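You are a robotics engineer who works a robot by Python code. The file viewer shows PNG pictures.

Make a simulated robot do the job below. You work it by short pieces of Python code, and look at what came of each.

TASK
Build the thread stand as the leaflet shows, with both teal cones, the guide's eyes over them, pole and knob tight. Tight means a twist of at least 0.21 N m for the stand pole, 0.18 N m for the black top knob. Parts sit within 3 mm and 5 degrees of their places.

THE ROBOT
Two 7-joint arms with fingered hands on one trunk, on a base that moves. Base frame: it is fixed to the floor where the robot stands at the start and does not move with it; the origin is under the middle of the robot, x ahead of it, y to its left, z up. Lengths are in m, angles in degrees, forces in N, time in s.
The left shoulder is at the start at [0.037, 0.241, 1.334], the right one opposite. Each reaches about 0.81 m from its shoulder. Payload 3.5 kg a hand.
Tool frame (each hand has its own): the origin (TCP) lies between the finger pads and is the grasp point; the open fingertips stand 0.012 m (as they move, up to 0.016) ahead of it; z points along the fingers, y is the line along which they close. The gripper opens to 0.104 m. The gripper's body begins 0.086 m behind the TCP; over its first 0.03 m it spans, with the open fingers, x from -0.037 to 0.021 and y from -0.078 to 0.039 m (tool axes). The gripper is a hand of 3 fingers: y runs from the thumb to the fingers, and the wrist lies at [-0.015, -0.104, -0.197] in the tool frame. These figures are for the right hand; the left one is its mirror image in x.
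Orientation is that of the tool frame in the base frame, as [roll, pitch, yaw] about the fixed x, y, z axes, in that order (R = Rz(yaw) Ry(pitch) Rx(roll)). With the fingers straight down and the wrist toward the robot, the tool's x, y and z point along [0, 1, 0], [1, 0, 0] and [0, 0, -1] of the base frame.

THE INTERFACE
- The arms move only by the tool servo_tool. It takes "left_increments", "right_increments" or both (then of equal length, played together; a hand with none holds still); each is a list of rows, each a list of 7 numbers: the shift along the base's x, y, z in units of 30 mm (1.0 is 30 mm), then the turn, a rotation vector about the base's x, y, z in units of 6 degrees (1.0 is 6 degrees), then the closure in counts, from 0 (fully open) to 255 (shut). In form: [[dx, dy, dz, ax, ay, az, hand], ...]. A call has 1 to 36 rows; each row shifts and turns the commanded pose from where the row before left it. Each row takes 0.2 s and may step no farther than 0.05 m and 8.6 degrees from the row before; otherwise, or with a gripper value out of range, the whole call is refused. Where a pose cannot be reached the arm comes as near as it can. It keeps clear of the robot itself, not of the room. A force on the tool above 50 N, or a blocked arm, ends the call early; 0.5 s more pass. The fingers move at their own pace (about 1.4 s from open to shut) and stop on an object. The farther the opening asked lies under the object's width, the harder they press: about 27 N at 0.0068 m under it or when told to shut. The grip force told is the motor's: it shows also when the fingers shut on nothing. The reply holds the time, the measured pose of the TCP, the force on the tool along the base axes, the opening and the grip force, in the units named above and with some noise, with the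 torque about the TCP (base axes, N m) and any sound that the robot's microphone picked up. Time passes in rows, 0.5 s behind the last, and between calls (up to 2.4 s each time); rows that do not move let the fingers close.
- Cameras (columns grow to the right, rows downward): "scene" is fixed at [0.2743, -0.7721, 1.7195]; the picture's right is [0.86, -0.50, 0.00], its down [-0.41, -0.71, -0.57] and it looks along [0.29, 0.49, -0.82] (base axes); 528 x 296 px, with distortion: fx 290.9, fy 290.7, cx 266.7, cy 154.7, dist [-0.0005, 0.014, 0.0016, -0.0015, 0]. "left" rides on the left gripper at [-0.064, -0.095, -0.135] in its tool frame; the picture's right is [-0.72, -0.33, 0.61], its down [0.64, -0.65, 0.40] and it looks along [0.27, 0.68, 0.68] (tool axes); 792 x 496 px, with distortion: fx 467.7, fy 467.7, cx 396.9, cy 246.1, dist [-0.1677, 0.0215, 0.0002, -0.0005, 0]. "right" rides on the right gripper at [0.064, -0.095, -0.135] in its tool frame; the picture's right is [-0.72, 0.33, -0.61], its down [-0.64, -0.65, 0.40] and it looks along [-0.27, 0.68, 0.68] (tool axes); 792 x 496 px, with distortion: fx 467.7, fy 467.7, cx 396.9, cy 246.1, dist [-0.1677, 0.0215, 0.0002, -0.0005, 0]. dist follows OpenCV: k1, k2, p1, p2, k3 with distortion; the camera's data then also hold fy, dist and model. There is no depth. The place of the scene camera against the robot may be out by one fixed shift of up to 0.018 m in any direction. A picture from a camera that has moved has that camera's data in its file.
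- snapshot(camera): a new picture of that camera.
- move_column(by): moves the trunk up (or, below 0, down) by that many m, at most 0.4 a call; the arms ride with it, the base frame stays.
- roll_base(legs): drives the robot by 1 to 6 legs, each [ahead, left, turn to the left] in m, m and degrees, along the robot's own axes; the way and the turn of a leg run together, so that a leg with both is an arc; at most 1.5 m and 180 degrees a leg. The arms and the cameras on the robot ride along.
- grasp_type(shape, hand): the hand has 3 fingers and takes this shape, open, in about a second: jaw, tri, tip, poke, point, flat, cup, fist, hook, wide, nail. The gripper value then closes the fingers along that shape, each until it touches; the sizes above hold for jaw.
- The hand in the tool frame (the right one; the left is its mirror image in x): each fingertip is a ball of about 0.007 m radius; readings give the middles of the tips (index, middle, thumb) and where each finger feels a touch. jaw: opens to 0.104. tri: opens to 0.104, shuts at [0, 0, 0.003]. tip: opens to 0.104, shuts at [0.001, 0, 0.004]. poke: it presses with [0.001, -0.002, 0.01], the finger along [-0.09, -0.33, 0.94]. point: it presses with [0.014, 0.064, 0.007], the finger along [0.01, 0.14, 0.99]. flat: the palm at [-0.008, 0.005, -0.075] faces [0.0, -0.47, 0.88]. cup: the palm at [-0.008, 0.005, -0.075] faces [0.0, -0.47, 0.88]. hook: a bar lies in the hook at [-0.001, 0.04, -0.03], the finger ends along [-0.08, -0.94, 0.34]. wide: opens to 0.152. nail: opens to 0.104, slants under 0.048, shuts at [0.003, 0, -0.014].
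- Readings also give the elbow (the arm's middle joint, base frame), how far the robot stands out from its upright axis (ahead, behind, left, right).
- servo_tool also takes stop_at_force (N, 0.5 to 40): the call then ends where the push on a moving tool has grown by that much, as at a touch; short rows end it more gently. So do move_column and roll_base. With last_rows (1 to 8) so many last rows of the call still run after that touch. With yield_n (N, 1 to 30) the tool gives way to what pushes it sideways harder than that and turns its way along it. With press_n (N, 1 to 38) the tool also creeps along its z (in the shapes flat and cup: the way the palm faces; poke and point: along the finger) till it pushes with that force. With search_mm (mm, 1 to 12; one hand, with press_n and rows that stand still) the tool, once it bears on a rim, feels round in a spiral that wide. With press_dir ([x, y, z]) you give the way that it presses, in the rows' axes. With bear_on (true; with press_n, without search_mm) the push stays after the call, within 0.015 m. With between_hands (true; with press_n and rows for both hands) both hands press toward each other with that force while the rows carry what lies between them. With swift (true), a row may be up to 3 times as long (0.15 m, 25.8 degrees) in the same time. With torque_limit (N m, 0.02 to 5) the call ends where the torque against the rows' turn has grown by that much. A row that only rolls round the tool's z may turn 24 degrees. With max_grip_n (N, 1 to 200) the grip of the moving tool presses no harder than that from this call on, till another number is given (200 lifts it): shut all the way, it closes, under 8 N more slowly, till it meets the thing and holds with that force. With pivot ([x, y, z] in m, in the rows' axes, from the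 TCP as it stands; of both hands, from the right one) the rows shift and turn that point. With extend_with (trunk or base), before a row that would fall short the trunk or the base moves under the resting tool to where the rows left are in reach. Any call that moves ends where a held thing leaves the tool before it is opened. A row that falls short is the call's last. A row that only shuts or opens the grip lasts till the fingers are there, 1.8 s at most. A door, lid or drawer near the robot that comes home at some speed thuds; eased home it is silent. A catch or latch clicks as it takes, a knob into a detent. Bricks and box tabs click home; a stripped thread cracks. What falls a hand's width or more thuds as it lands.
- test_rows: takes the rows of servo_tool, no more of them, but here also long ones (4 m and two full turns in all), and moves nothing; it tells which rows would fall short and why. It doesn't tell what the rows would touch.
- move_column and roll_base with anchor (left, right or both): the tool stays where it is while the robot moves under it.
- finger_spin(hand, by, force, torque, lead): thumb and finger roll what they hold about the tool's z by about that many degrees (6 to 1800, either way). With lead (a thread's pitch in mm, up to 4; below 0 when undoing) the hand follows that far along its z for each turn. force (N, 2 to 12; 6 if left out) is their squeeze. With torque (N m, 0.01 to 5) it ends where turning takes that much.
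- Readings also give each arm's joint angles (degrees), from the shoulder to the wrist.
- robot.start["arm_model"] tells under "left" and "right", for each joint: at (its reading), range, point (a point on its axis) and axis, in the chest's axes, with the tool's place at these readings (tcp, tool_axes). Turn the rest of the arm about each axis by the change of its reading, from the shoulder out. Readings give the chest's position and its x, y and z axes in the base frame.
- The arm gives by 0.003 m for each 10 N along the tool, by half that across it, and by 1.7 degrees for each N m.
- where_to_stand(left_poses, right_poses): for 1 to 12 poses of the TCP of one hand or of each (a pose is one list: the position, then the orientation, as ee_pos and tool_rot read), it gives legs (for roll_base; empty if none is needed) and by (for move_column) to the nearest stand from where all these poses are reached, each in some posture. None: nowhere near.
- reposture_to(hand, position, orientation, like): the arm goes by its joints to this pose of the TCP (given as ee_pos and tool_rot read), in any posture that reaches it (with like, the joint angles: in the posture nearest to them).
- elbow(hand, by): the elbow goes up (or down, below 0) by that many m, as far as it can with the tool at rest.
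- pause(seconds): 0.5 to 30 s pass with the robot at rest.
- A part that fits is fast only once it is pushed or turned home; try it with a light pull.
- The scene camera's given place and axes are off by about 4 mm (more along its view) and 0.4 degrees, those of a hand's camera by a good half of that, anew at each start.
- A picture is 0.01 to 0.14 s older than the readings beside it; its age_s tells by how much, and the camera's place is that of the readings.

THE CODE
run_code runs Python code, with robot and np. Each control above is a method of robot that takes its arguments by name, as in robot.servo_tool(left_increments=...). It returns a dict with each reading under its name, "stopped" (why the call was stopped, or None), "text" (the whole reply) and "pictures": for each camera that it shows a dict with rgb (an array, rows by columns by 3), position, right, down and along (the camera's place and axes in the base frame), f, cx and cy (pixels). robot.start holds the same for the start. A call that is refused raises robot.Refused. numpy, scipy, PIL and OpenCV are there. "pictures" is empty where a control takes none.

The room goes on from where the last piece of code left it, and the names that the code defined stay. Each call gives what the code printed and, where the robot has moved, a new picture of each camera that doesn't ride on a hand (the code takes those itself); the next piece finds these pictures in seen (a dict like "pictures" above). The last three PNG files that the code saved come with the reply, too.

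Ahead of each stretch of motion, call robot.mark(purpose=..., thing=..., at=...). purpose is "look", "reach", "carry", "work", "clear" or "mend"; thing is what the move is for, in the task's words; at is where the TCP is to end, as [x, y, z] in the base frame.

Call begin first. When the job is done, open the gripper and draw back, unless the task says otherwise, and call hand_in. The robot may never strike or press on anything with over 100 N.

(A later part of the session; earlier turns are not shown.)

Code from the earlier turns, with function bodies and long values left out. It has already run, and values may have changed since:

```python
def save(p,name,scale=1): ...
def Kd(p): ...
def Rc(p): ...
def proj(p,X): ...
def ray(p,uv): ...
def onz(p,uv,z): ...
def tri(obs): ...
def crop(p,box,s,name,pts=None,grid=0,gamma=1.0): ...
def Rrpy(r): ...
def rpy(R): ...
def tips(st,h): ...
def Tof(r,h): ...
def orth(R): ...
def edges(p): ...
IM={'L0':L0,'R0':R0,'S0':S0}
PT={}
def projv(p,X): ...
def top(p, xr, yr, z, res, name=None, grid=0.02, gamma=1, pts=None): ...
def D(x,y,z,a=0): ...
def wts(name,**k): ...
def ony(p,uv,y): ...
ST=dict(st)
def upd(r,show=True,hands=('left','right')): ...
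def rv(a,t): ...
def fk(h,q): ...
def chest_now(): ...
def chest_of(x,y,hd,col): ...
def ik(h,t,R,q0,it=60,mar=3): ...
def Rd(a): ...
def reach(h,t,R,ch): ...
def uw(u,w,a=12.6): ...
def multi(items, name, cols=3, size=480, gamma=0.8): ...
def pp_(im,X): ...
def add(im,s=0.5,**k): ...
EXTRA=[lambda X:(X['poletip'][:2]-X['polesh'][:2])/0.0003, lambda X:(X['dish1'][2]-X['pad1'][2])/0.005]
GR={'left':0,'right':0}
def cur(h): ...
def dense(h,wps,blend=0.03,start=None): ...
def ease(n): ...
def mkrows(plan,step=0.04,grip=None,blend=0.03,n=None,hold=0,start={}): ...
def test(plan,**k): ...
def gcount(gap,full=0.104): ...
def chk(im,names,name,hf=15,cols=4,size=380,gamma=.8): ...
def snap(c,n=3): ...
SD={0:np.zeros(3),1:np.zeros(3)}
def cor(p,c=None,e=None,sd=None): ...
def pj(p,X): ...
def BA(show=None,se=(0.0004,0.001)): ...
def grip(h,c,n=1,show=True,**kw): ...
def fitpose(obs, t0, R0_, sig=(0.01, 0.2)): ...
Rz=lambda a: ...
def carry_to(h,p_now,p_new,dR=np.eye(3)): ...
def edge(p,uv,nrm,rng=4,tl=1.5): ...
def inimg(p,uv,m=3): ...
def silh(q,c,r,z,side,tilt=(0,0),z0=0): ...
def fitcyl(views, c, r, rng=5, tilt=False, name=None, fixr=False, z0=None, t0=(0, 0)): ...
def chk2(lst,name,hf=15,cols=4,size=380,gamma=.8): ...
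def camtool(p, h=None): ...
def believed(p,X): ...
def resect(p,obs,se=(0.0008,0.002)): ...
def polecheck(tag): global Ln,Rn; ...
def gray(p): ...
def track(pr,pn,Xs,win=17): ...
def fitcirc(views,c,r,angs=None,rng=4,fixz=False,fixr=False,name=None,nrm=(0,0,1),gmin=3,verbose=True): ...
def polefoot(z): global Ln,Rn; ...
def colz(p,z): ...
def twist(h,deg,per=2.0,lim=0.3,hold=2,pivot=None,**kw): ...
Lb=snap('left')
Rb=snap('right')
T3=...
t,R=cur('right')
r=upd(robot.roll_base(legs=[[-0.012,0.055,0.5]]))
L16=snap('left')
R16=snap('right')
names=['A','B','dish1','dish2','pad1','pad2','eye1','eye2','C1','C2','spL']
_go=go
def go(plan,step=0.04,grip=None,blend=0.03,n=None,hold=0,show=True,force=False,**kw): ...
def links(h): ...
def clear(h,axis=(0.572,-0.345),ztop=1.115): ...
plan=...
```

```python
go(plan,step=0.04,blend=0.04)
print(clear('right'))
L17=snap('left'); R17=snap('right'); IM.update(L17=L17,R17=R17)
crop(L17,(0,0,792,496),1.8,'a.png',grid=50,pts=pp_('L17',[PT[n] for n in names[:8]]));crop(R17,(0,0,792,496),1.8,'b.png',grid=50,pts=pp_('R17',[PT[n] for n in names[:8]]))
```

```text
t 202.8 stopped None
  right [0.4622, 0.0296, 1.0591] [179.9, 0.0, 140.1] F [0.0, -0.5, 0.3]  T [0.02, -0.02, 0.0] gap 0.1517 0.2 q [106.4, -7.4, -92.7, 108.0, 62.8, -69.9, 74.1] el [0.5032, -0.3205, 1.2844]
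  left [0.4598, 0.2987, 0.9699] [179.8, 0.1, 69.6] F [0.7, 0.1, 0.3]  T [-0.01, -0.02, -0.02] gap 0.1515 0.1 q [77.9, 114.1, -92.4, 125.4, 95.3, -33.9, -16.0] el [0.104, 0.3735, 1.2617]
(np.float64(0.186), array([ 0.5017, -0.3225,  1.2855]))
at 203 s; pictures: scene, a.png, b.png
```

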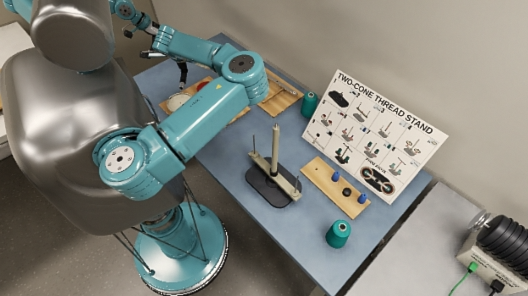

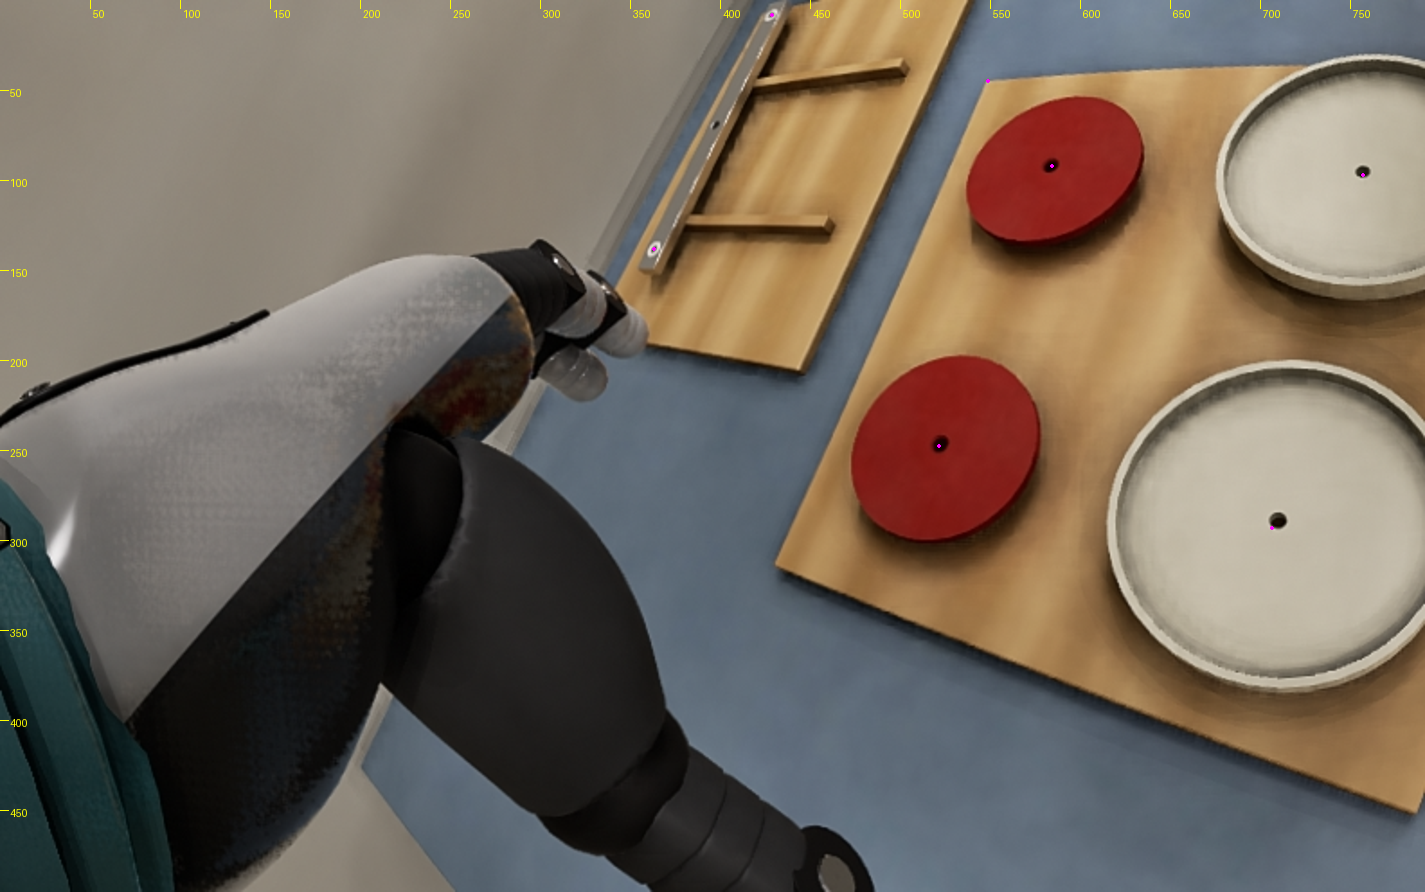

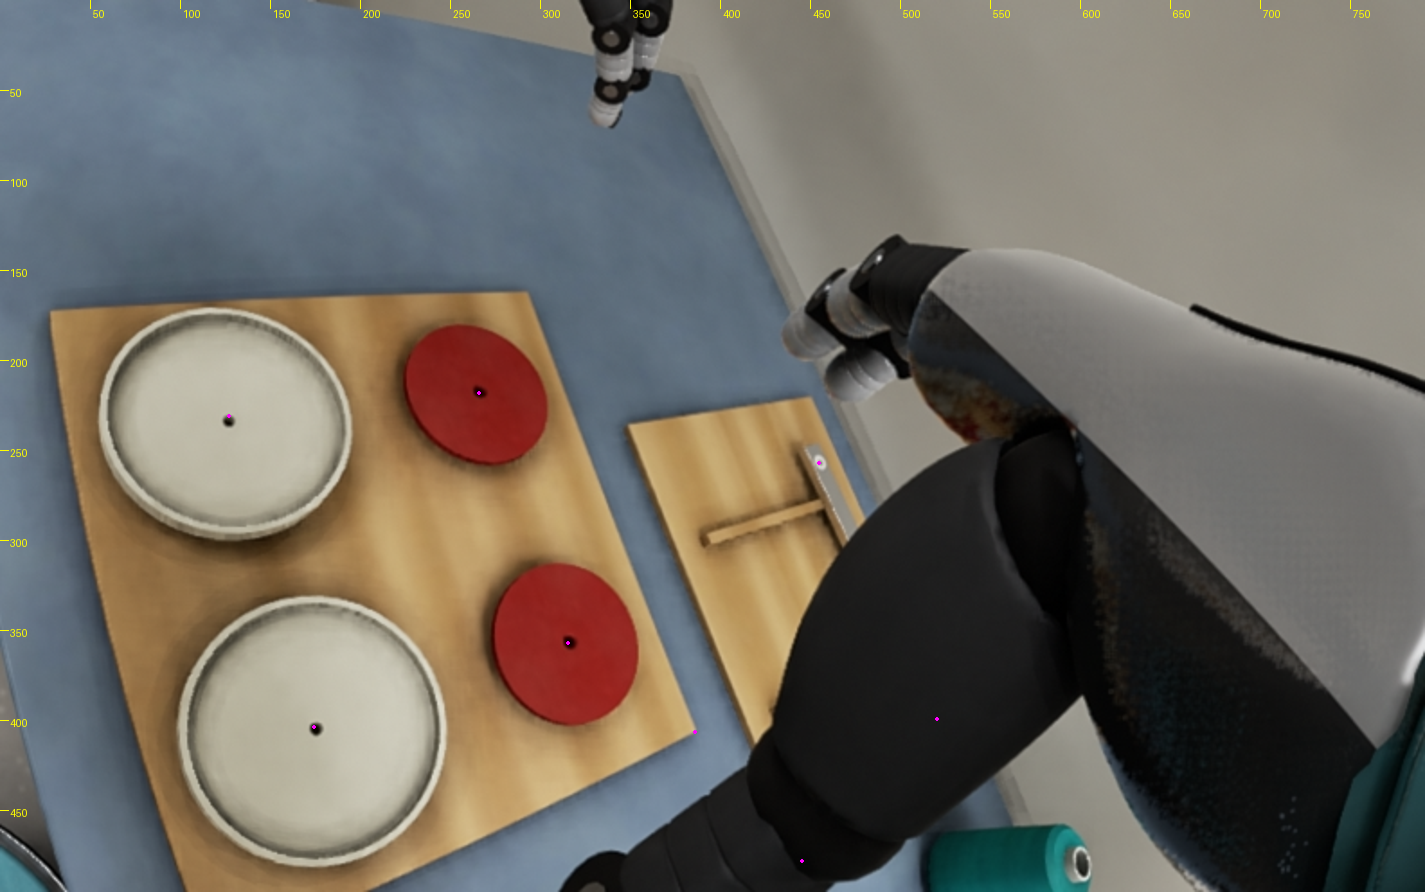

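```python
def hole(p,uv,r=8,ch=0):
    a=np.asarray(p['rgb'],float)[...,ch]; uv=np.array(uv,float)
    for it in range(3):
        u0,v0=int(round(uv[0])),int(round(uv[1])); yy,xx=np.mgrid[max(v0-r,0):min(v0+r+1,a.shape[0]),max(u0-r,0):min(u0+r+1,a.shape[1])]
        s=a[yy,xx]; d=np.hypot(xx-uv[0],yy-uv[1]); bg=np.median(s[(d>r-1.5)&(d<r+.5)]); lo=s.min()
        w=np.clip(((bg-s)/(bg-lo)-0.15)/0.4,0,1)*(d<r); uv=np.array([(w*xx).sum(),(w*yy).sum()])/w.sum()
    return tuple(uv)
for im in('L17','R17'):
    for n in('dish1','dish2','pad1','pad2'):
        uv=hole(IM[im],pp_(im,PT[n]),10); add(im,0.4,**{n:uv}); print(im,n,np.round(uv,1))
add('L17',B=(548,44.6),eye1=(428.3,7.7),eye2=(362.6,138),ghole=(396.8,68.7))
add('R17',B=(386,406.3),eye2=(455,256.5))
add('R16',A=(193.7,169),B=(104.6,118.6),C1=(350.6,338.2),C2=(303.5,401.7),eye1=(266.3,89.2),cone1=(348.5,121.8))
add('L16',C1=(402.8,96.5),C2=(471.4,73),A=(355.8,298))
EXTRA[:]=EXTRA[:1]
BA(show=['dish1','dish2','pad1','pad2','B','eye2','C1'],se=(0.0008,0.002))
d1=fitcirc([(R17,np.arange(-180,180,8)),(L17,np.arange(-100,60,8))],PT['dish1']+[0,0,.01],.0605,rng=2.5)
d2=fitcirc([(R17,np.arange(-30,180,8)),(L17,np.arange(-130,60,8))],PT['dish2']+[0,0,.01],.0605,rng=2.5)
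p1=fitcirc([(R17,np.arange(-90,90,8)),(L17,np.arange(-130,30,8))],PT['pad1'],.044,rng=3)
p2=fitcirc([(R17,np.arange(-50,130,8)),(L17,np.arange(-110,70,8))],PT['pad2'],.044,rng=3)
for n,c in(('dish1',d1),('dish2',d2),('pad1',p1),('pad2',p2)): print(n,believed(R17,c[:3]),believed(L17,c[:3]))
```

```text
L17 dish1 [757.  95.]
L17 dish2 [709.9 289. ]
L17 pad1 [583.6  91.7]
L17 pad2 [522.2 246.5]
R17 dish1 [175.1 404.9]
R17 dish2 [126.7 233.9]
R17 pad1 [316.1 356.8]
R17 pad2 [266.1 217.6]
left [-2.4272 -2.2274 -3.215 ] [ 0.1996 -0.2101 -0.0399]
right [-0.0663  0.124   1.9981] [-0.0366 -0.352   0.0592]
scene [11.0799  2.3155 -5.4427] [ 0.1866 -0.3878 -0.1066]
stands {0: (array([-0.3, -0.3]), np.float64(-0.05)), 1: (array([-0.8, -0.5]), np.float64(0.04))}
{'L6': ([0.3, -0.9, 0.0], [-0.07, -0.03, -0.07]), 'L9': ([-0.1, 0.4, -2.0], [0.05, 0.13, 0.01]), 'R0': ([0.0, -0.5, -0.2], [-0.02, 0.01, -0.11]), 'R1': ([-0.0, 0.2, -0.2], [0.02, -0.06, 0.04]), 'R10': ([0.6, -0.5, 0.1], [-0.05, -0.04, -0.02]), 'R12': ([-0.1, -0.0, 0.3], [-0.01, -0.08, 0.06]), 'R14': ([0.3, 0.2, -0.4], [-0.04, -0.05, 0.01]), 'R16': ([-0.3, 0.0, 0.3], [0.06, -0.0, -0.01]), 'R17': ([-0.3, 0.2, -0.2], [-0.01, 0.05, -0.03]), 'R3': ([-0.1, 0.4, -0.0], [0.01, 0.01, 0.04]), 'R6': ([-0.1, 0.3, 0.0], [0.01, 0.05, -0.01]), 'R9': ([-0.3, 0.1, 0.0], [-0.02, 0.04, 0.04])}
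B [0.6763 0.0181 0.7871] sd [1.  0.9 1.1] [('L0', [-0.3, -0.2]), ('R0', [0.2, -0.1]), ('S0', [-0.1, 0.0]), ('L1', [-0.2, 0.1]), ('L2', [0.0, 0.2]), ('L3', [-0.1, 0.1]), ('L4', [0.1, -0.1]), ('R14', [0.0, 0.3]), ('L17', [0.0, -0.1]), ('R17', [0.2, -0.0]), ('R16', [-0.5, 0.2])]
C1 [ 0.7813 -0.3336  0.7874] sd [1.3 1.1 1.2] [('L0', [-0.1, -0.7]), ('R0', [-0.1, 0.2]), ('R1', [0.5, -0.3]), ('R3', [-0.3, 0.3]), ('R6', [-0.0, 0.3]), ('L10', [0.4, 0.1]), ('R12', [-0.0, -0.4]), ('L12', [0.2, -0.0]), ('R14', [0.2, -0.1]), ('R16', [-0.0, 0.0]), ('L16', [0.2, 0.7])]
dish1 [0.4553 0.0439 0.8035] sd [0.9 0.8 1.2] [('S0', [-0.1, 0.1]), ('R14', [0.2, 0.2]), ('L17', [0.1, -0.1]), ('R17', [0.0, -0.1])]
dish2 [0.422  0.189  0.8035] sd [0.9 0.8 1.3] [('S0', [0.1, 0.3]), ('L17', [-0.0, -0.0]), ('R17', [-0.1, -0.0])]
eye2 [0.8306 0.1943 0.8064] sd [1.4 1.  1.3] [('L0', [0.1, 0.1]), ('S0', [0.2, -0.1]), ('L2', [-0.0, 0.1]), ('R14', [0.2, -0.2]), ('L17', [0.1, 0.1]), ('R17', [0.1, 0.2])]
pad1 [0.5917 0.0751 0.8021] sd [1.  0.8 1.2] [('L0', [-0.1, -0.2]), ('S0', [0.3, -0.5]), ('L1', [-0.1, -0.0]), ('L2', [-0.0, 0.0]), ('L17', [0.1, -0.1]), ('R17', [-0.2, -0.0])]
pad2 [0.558  0.2214 0.8022] sd [1.  0.8 1.3] [('S0', [-0.1, -0.1]), ('L1', [-0.4, 0.8]), ('L2', [0.3, -0.1]), ('L17', [-0.3, 0.1]), ('R17', [-0.1, 0.2])]
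cost 54.07350159738459 281
circle [0.4548 0.0437 0.8136] r 0.0580 n 62 med 0.19
circle [0.4208 0.1895 0.8185] r 0.0582 n 43 med 0.69
circle [0.5919 0.0756 0.8024] r 0.0440 n 43 med 0.09
circle [0.5579 0.2217 0.803 ] r 0.0438 n 46 med 0.04
dish1 [0.4555 0.0437 0.8139] [0.4554 0.0439 0.8135]
dish2 [0.4213 0.1894 0.8188] [0.4212 0.1896 0.8184]
pad1 [0.5926 0.0756 0.8028] [0.5925 0.0759 0.8025]
pad2 [0.5585 0.2217 0.8034] [0.5584 0.222  0.8031]
at 203 s; pictures: none, as the robot has not moved
```

```python
DG=np.array([0.4555,0.0437,0.806])-Rd(50)@np.array([-0.001,-0.001,0])
robot.mark(purpose='reach',thing='dish',at=DG.tolist())
go({'right':[(DG+[0,0,0.13],Rd(50)),(DG+[0,0,0.028],)]},step=0.035,grip={'right':gcount(0.134,0.152)})
print(ST['right_fingertips'],clear('right'))
R18=snap('right'); R18['e']=np.zeros(6); L18=snap('left'); L18['e']=L17['e']
uv=hole(R18,pp_(R18,PT['dish1']),16); X=onz(cor(R18),uv,PT['dish1'][2]); t,R=cur('right'); print(uv,X,R.T@(X-t))
crop(R18,(100,100,650,496),2.4,'a.png',grid=50,pts=uv); crop(L18,(550,0,792,200),5,'b.png',grid=20)
```

```text
t 205.0 stopped None
  right [0.4566, 0.0455, 0.8355] [179.9, 0.0, 140.1] F [-0.8, -0.2, -0.4]  T [0.01, -0.01, -0.02] gap 0.1329 0.0 q [53.6, -7.5, -93.7, 91.0, 18.8, -69.6, 54.1] el [0.4264, -0.3193, 1.0376]
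[[0.0066, 0.0743, -0.0072], [-0.0113, 0.0742, -0.0061], [0.0005, -0.0742, -0.0071]] (np.float64(0.147), array([ 0.4264, -0.3227,  1.0366]))
(np.float64(332.89355337124823), np.float64(363.05437391104243)) [0.4552 0.0438 0.8035] [-0.     -0.0022  0.032 ]
at 205 s; pictures: scene, a.png, b.png
```

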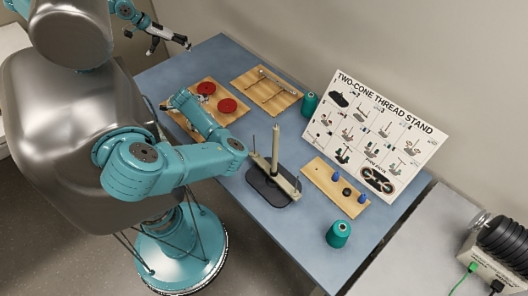

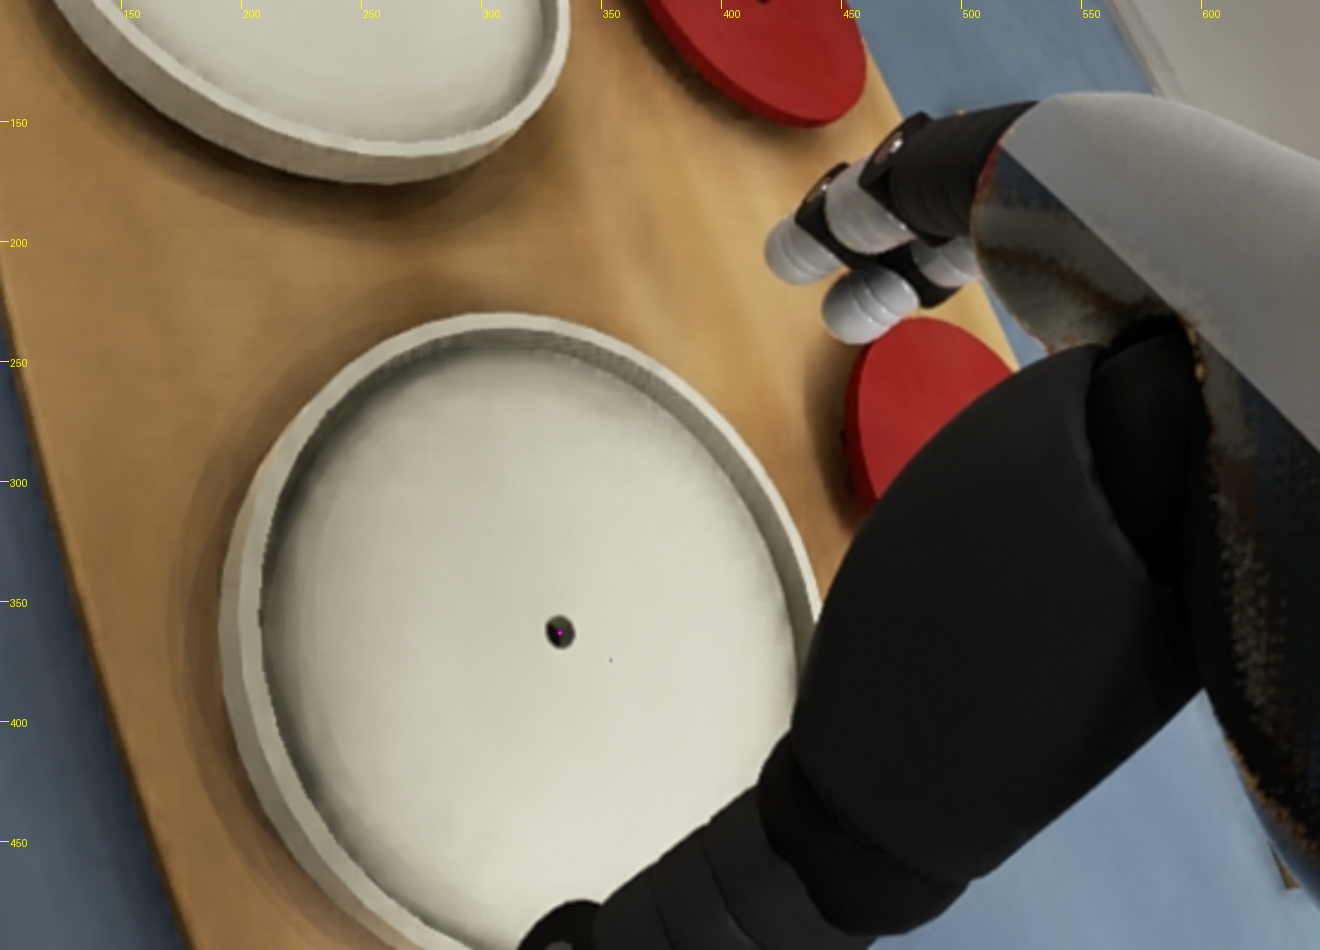

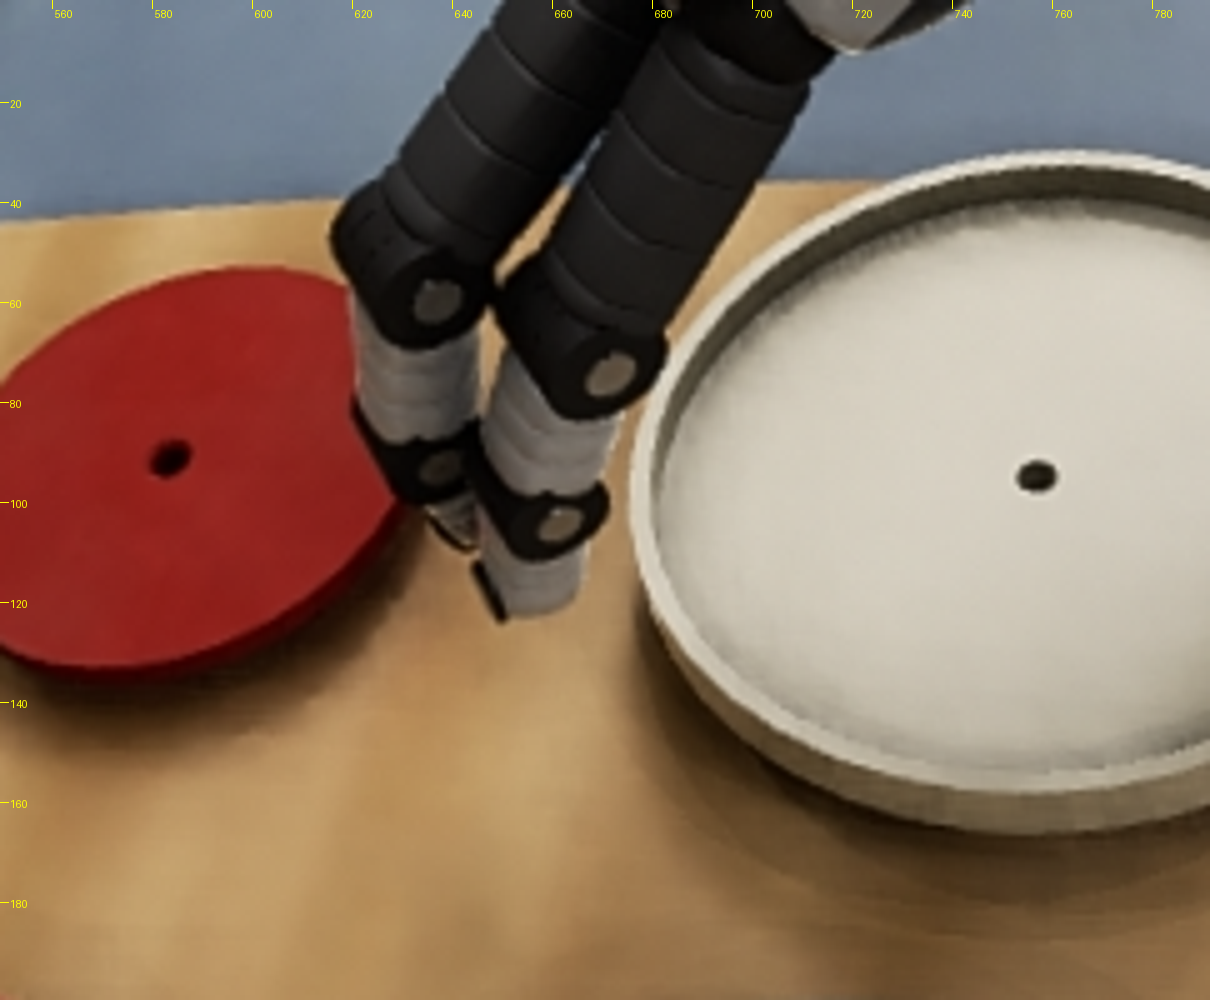

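```python
t,R=cur('right'); DG=t+R@np.array([0.0008,-0.002,0]); DG[2]=0.8032
go({'right':[(DG,Rd(50))]},n=4)
r=grip('right',255,max_grip_n=14); print(r['right_fingertips'])
R19=snap('right'); R19['e']=np.zeros(6); L19=snap('left'); L19['e']=L17['e']
uv=hole(R19,pp_(R19,PT['dish1']),18); X=onz(cor(R19),uv,PT['dish1'][2]); t,R=cur('right'); print(uv,X,R.T@(X-t))
crop(R19,(100,100,650,496),2.4,'a.png',grid=50,pts=uv); crop(L19,(550,0,792,200),5,'b.png',grid=20)
```

```text
t 206.2 stopped None
  right [0.4532, 0.0458, 0.8044] [179.9, 0.1, 139.7] F [-0.9, 0.7, -0.8]  T [-0.02, -0.04, -0.01] gap 0.1329 0.0 q [48.2, -7.3, -93.0, 87.1, 14.2, -66.5, 52.1] el [0.4071, -0.323, 1.0167]
t 207.7 stopped None
  ! right_touch: [[0.0065, 0.0547, -0.0054], [-0.0098, 0.0563, 0.0025], [0.0017, -0.0575, -0.0048]]
  right [0.4525, 0.0444, 0.8061] [179.8, 0.0, 139.7] F [-0.7, -1.1, 3.4] [-0.18, 0.03, 1.07] T [-0.08, 0.09, 0.02] gap 0.1108 14.3 q [48.3, -7.2, -92.9, 87.3, 14.2, -66.6, 52.1] el [0.4104, -0.3256, 1.0175]
[[0.0059, 0.0624, 0.0016], [-0.0114, 0.0608, 0.0033], [0.0004, -0.063, -0.0008]]
(np.float64(376.0323286150762), np.float64(351.34612951735335)) [0.4531 0.0399 0.8035] [-0.0033 -0.0031  0.0025]
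at 208 s; pictures: scene, a.png, b.png
```

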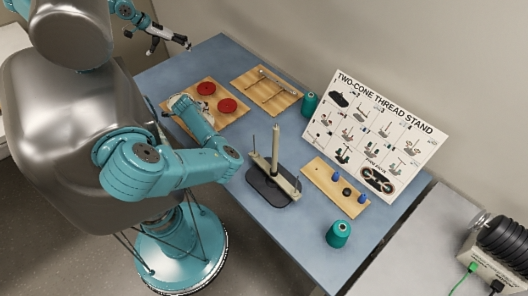

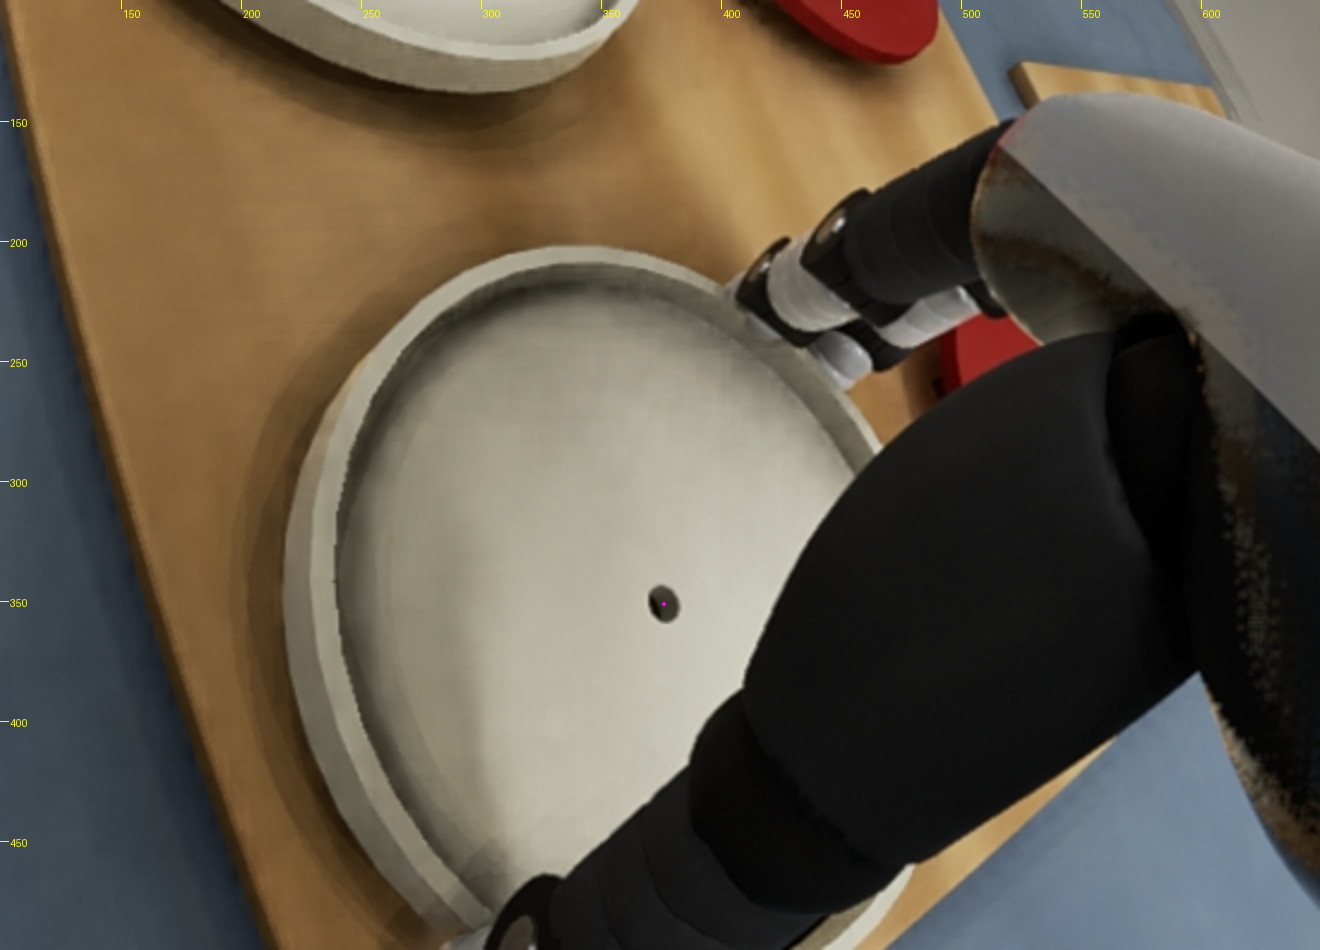

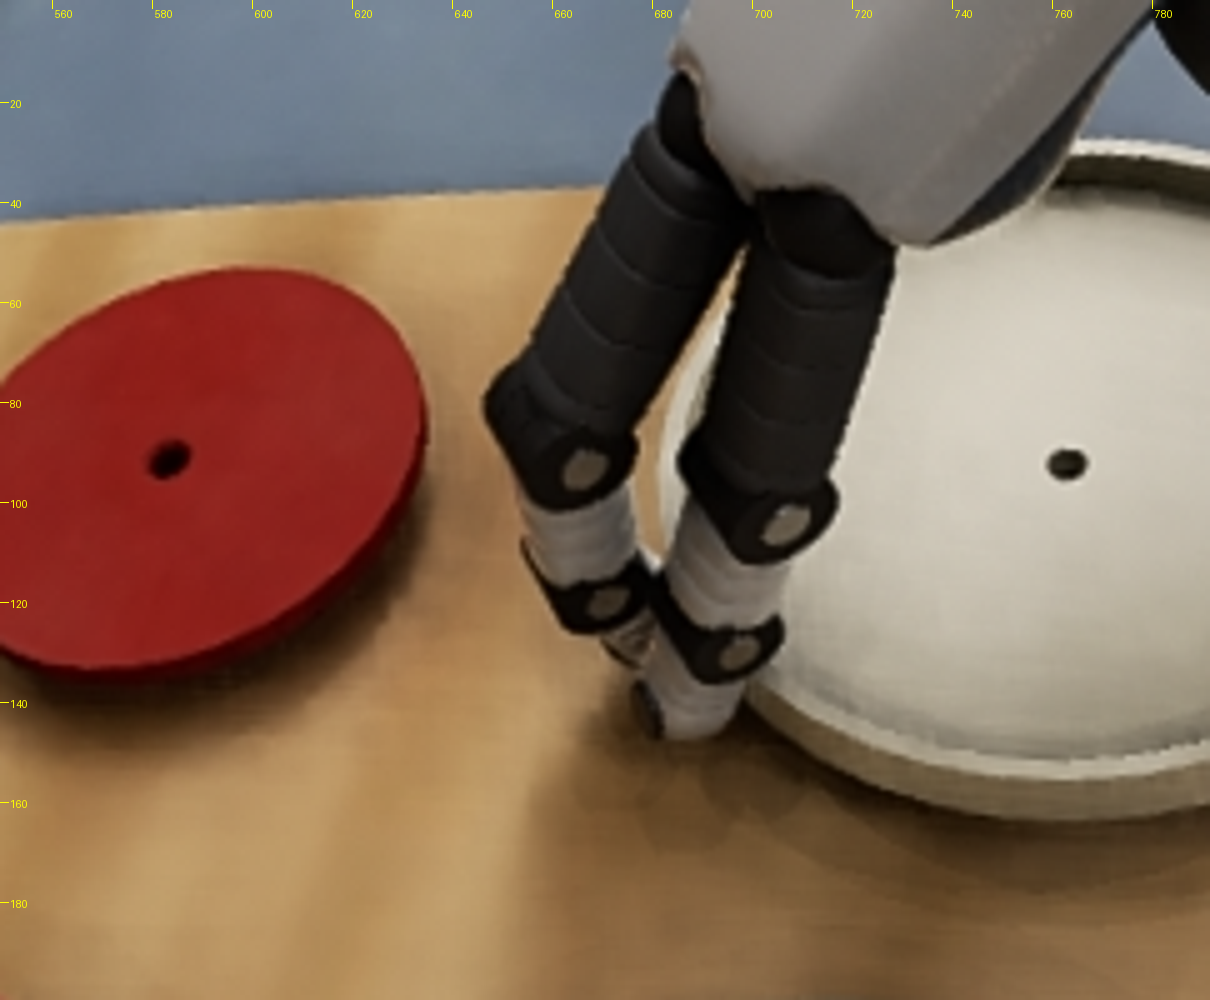

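```python
t,R=cur('right')
robot.mark(purpose='carry',thing='dish',at=[0.596,-0.447,0.90])
go({'right':[(t+[0,0,0.10],),((0.462,0.03,1.15),)]},step=0.035)
print(clear('right'),ST['right_fingertips'])
R20=snap('right'); R20['e']=np.zeros(6)
def ring(p,c,nrm,r,angs,rng=4,gmin=2.5):
    q=cor(p); nrm=np.array(nrm,float); nrm/=np.linalg.norm(nrm); e1=np.cross([0,1,0],nrm); e1/=np.linalg.norm(e1); e2=np.cross(nrm,e1); E=[]
    for a in np.radians(angs):
        d=np.cos(a)*e1+np.sin(a)*e2; X=c+r*d; uv=pj(q,X); tn=pj(q,X+1e-4*np.cross(nrm,d))-uv; tn/=np.linalg.norm(tn)
        if not inimg(p,uv): continue
        n_=np.array([-tn[1],tn[0]]); e,g=edge(p,uv,n_,rng,tl=1)
        if g>gmin: E.append((q,a,n_,e))
    return E
# shape of the dish at rest, from R18
c0=onz(cor(R18),(332.89,363.05),PT['dish1'][2])
fitcirc([(R18,np.arange(20,130,5))],c0+[0,0,.0095],.0585,rng=3,name='b.png',fixz=False)
a=top(R18,(0.385,0.525),(-0.025,0.115),0.8125,0.00016,'c.png',pts=[c0],grid=.01)
crop(R20,(100,100,650,496),2.4,'a.png',grid=50)
```

```text
t 210.6 stopped None
  ! right_touch: [[0.0062, 0.0539, -0.0036], [-0.0083, 0.0565, 0.0028], [0.0002, -0.0577, -0.0036]]
  right [0.4624, 0.0312, 1.1476] [179.8, 0.1, 139.7] F [0.6, 0.8, -0.8]  T [0.0, 0.09, -0.02] gap 0.1087 14.1 q [112.6, -7.0, -81.4, 104.1, 73.7, -76.3, 67.4] el [0.4876, -0.3267, 1.3292]
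(np.float64(0.227), array([ 0.4925, -0.3245,  1.3262])) [[0.0063, 0.0607, 0.002], [-0.0114, 0.0608, 0.0033], [-0.0009, -0.0636, -0.0004]]
circle [0.4544 0.0433 0.8119] r 0.0577 n 22 med 0.05
at 211 s; pictures: scene, b.png, c.png, a.png
```

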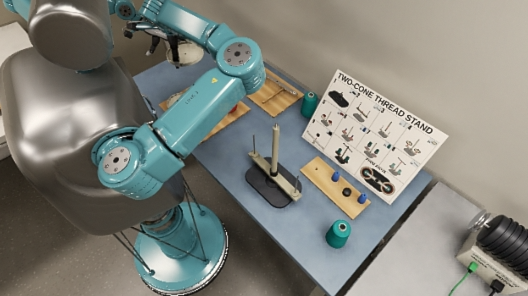

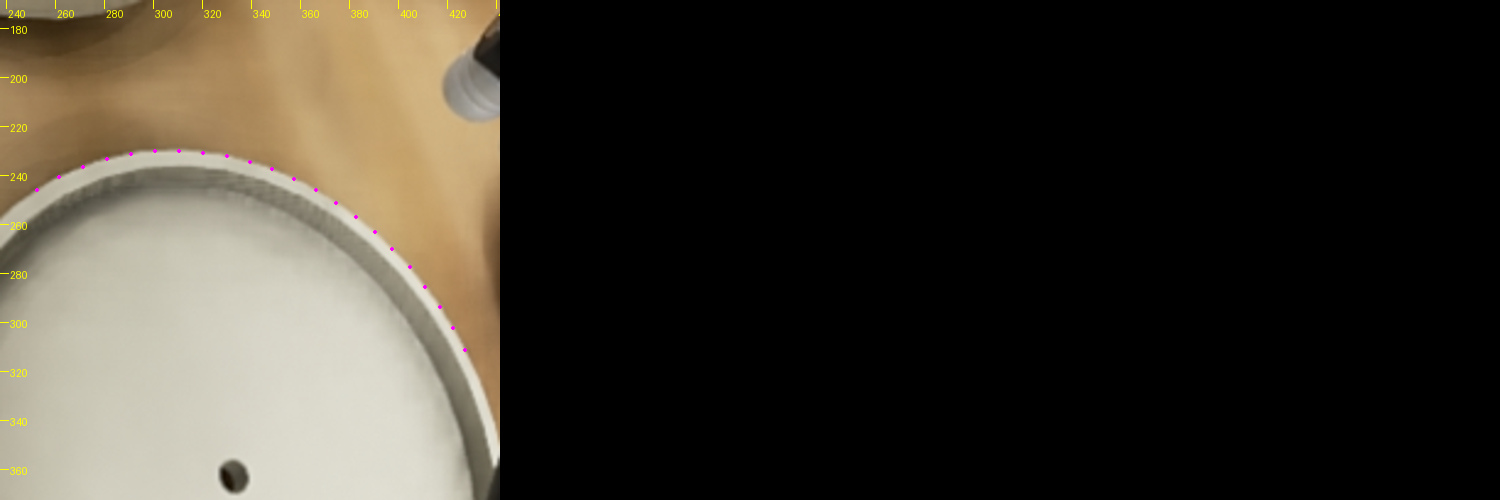

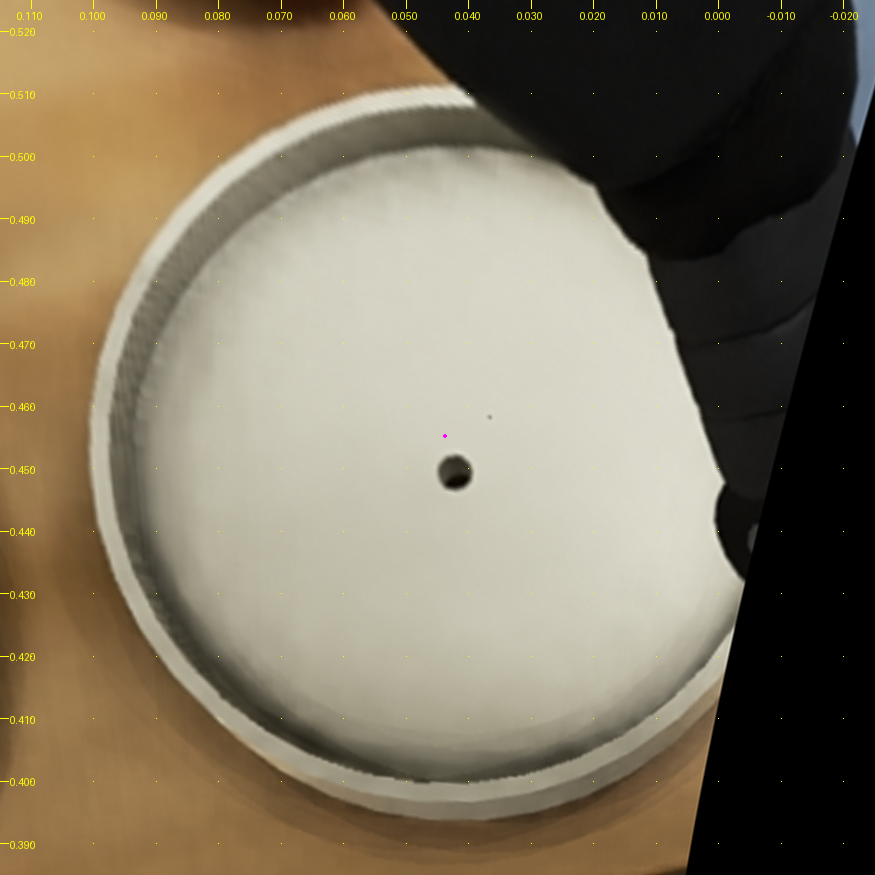

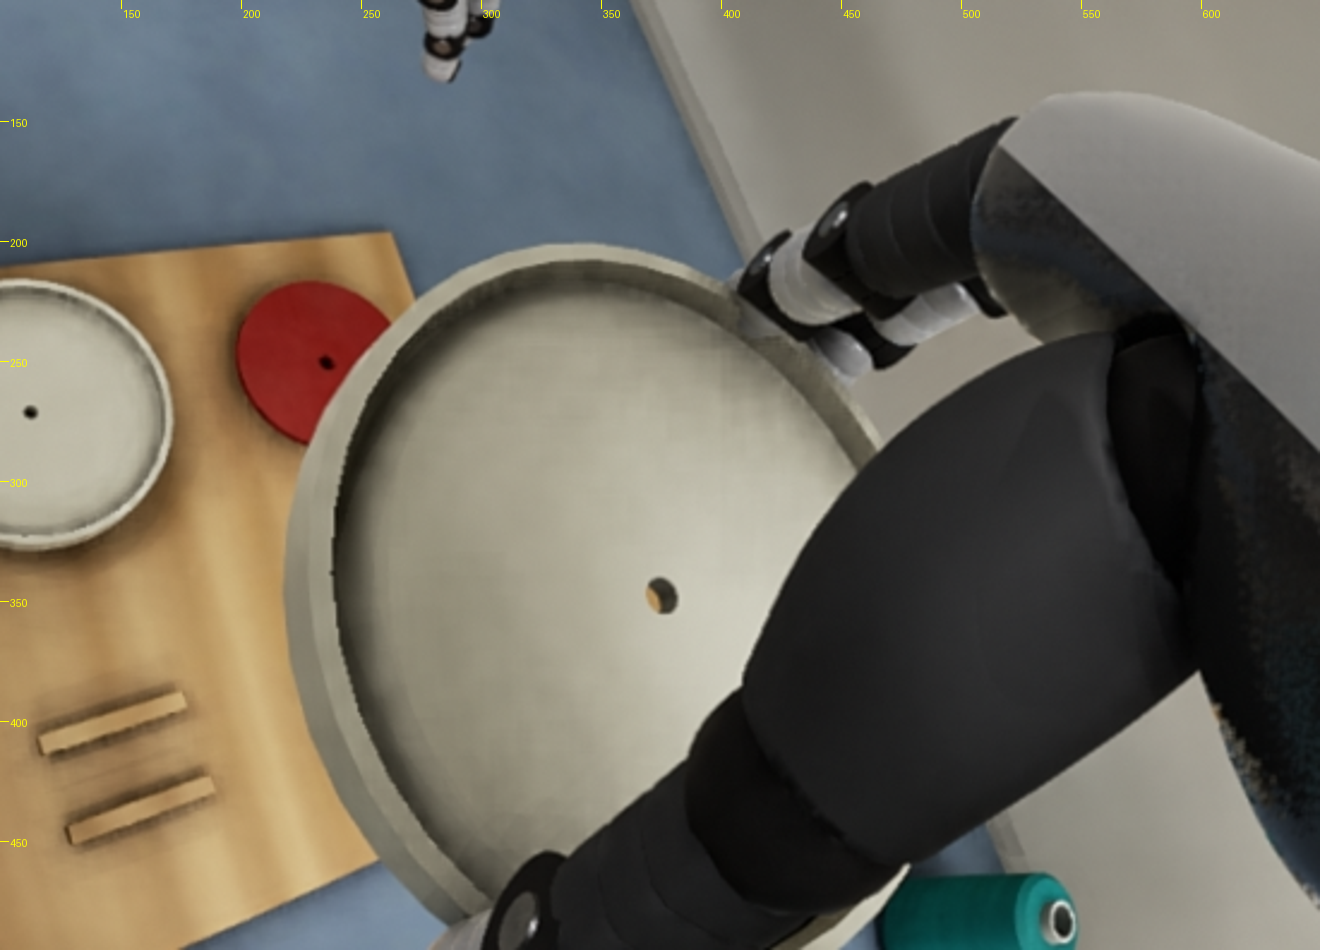

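```python
D2=np.array([0.4225,0.189,0.8045])
plan={'right':[((0.53,-0.2,1.16),Rd(35)),((0.585,-0.41,1.165),Rd(18)),((0.595,-0.448,1.16),Rd(15))],'left':[(D2+[0.008,0.025,0.12],Rd(-20)),(D2+[0,0,0.03],)]}
go(plan,step=0.035,blend=0.05,grip={'left':gcount(0.132,0.152)},hold=1)
print(clear('right'),ST['right_fingertips'],ST['left_fingertips'])
R21=snap('right'); L21=snap('left'); IM.update(R21=R21,L21=L21); S21=snap('scene',3)
crop(R21,(0,0,792,496),1.8,'a.png',grid=50,pts=pp_('R21',[PT[n] for n in('spL','spR','C1','C2','LL','blue1','blue2','knob','A')]));crop(L21,(0,0,792,496),1.8,'b.png',grid=50,pts=pp_('L21',[PT['dish2']]))
```

```text
t 214.5 stopped None
  ! right_touch: [[0.0058, 0.0551, -0.0045], [-0.0089, 0.0555, 0.0026], [0.0023, -0.0579, -0.0047]]
  right [0.5943, -0.4505, 1.1585] [-179.6, -0.3, 105.2] F [0.1, -0.1, -0.1]  T [0.01, 0.0, -0.03] gap 0.1093 13.8 q [107.4, 76.1, -78.3, 123.3, 84.7, -77.1, 35.0] el [0.3095, -0.6783, 1.2612]
  left [0.4217, 0.1894, 0.8342] [-179.8, -0.4, 70.3] F [0.8, -0.6, 0.7]  T [0.01, 0.03, -0.01] gap 0.1314 0.0 q [86.6, 94.9, -136.6, 132.6, 0.2, -27.3, 69.1] el [0.187, 0.3867, 1.2201]
(np.float64(0.244), array([ 0.5297, -0.483 ,  1.3122])) [[0.0058, 0.0596, 0.0024], [-0.0111, 0.0608, 0.0043], [0.001, -0.0635, -0.0011]] [[-0.0049, 0.0721, -0.0055], [0.0116, 0.0735, -0.0045], [0.0007, -0.074, -0.007]]
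at 215 s; pictures: scene, a.png, b.png
```

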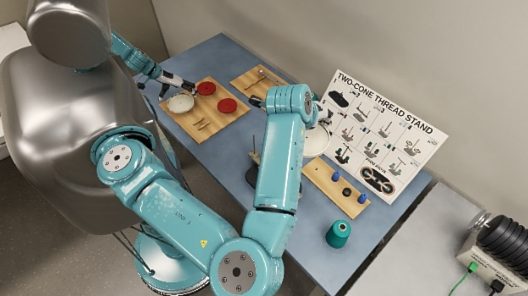

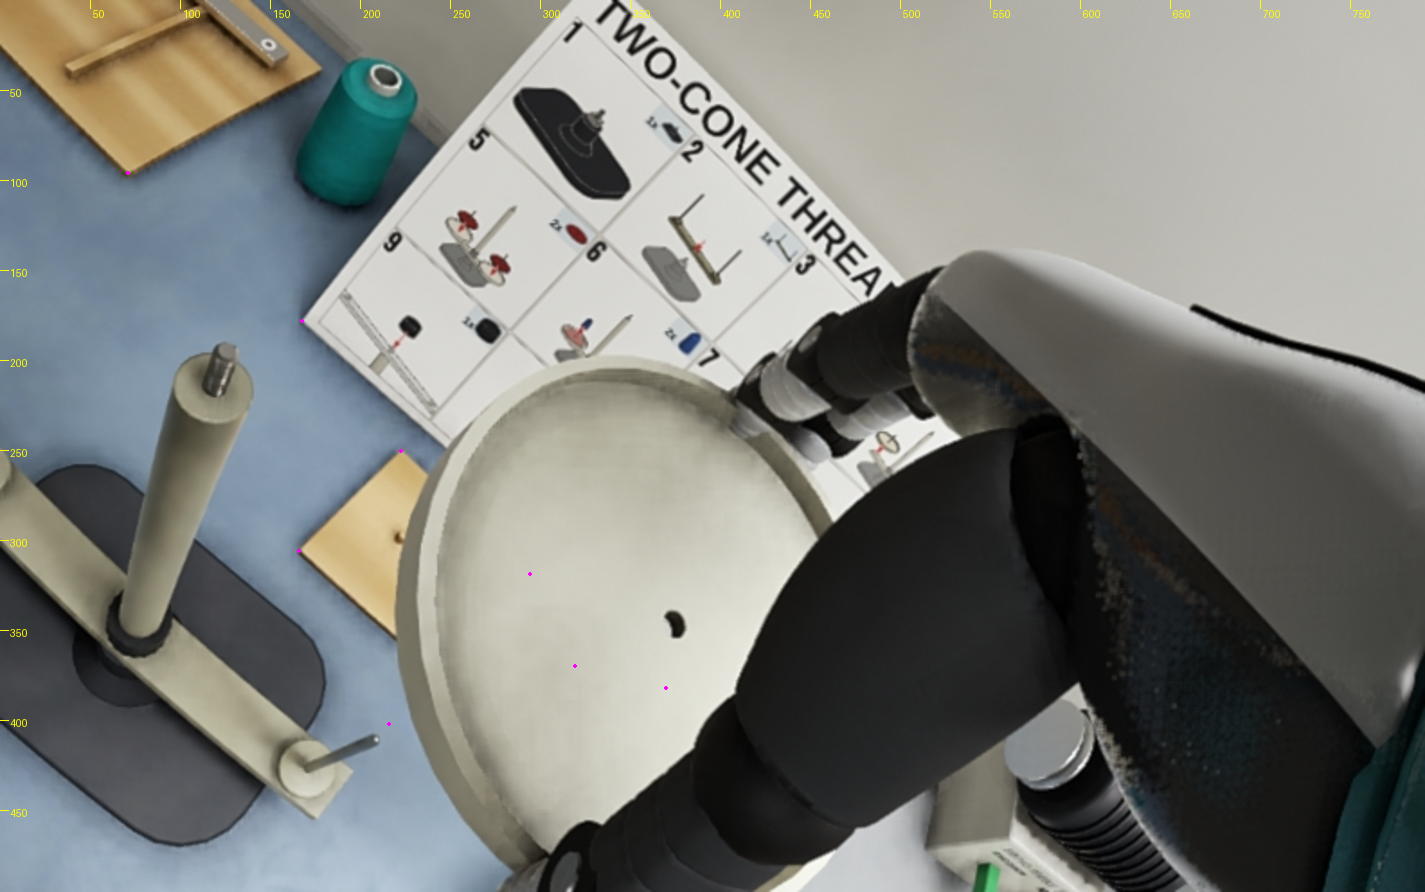

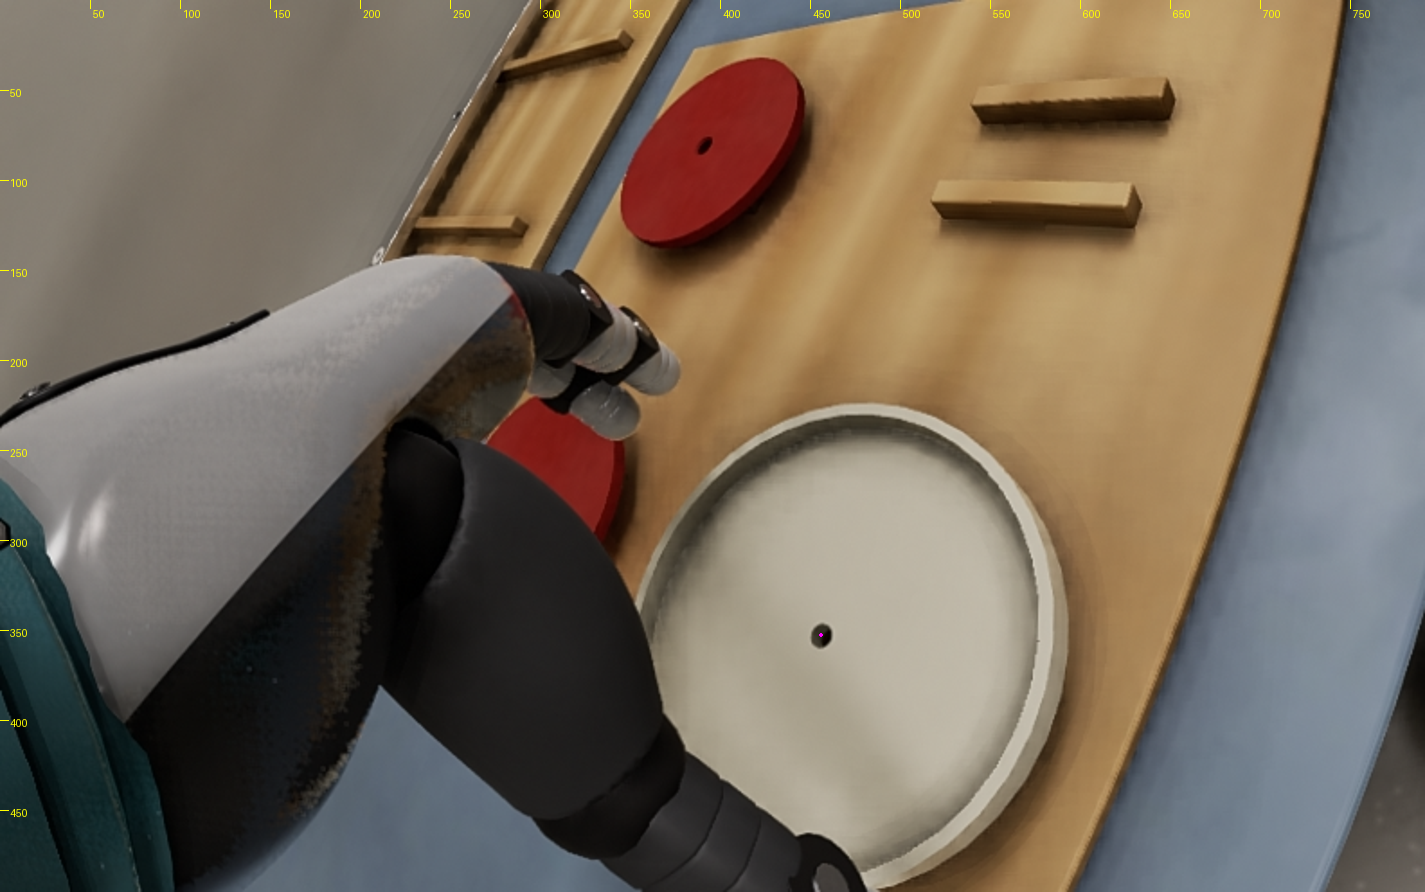

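```python
IM.update(Lb=Lb,Rb=Rb,S21=S21)
PT['sL']=np.array([0.5535,-0.243,0.9663]);PT['sR']=np.array([0.5925,-0.449,0.9663]);PT['ptip']=np.array([0.573,-0.346,1.114]);PT['psh']=np.array([0.573,-0.346,1.0965])
chk2([('R21',['sR','ptip','psh','C1','C2','A','LL','cone1']),('R16',['sL']),('Rb',['sL','C1','C2']),('Lb',['sL','C1','C2','blue1'])],'a.png',hf=19)
crop(R21,(340,315,410,385),10,'b.png',grid=5)
```

```text
0 R21 sR [211.4 411.3]
1 R21 ptip [130.8 197.5]
2 R21 psh [123.2 216.9]
3 R21 C1 [222.3 250.3]
4 R21 C2 [165.4 305.5]
5 R21 A [70.4 95.8]
6 R21 LL [167.1 177.8]
7 R21 cone1 [213.5  42.4]
8 R16 sL [188.5 343.9]
9 Rb sL [120.  259.6]
10 Rb C1 [324.7 298.9]
11 Rb C2 [272.1 362.9]
12 Lb sL [418.5  89.6]
13 Lb C1 [377.9 162.3]
14 Lb C2 [448.7 139. ]
15 Lb blue1 [386.9  62.2]
at 215 s; pictures: a.png, b.png
```

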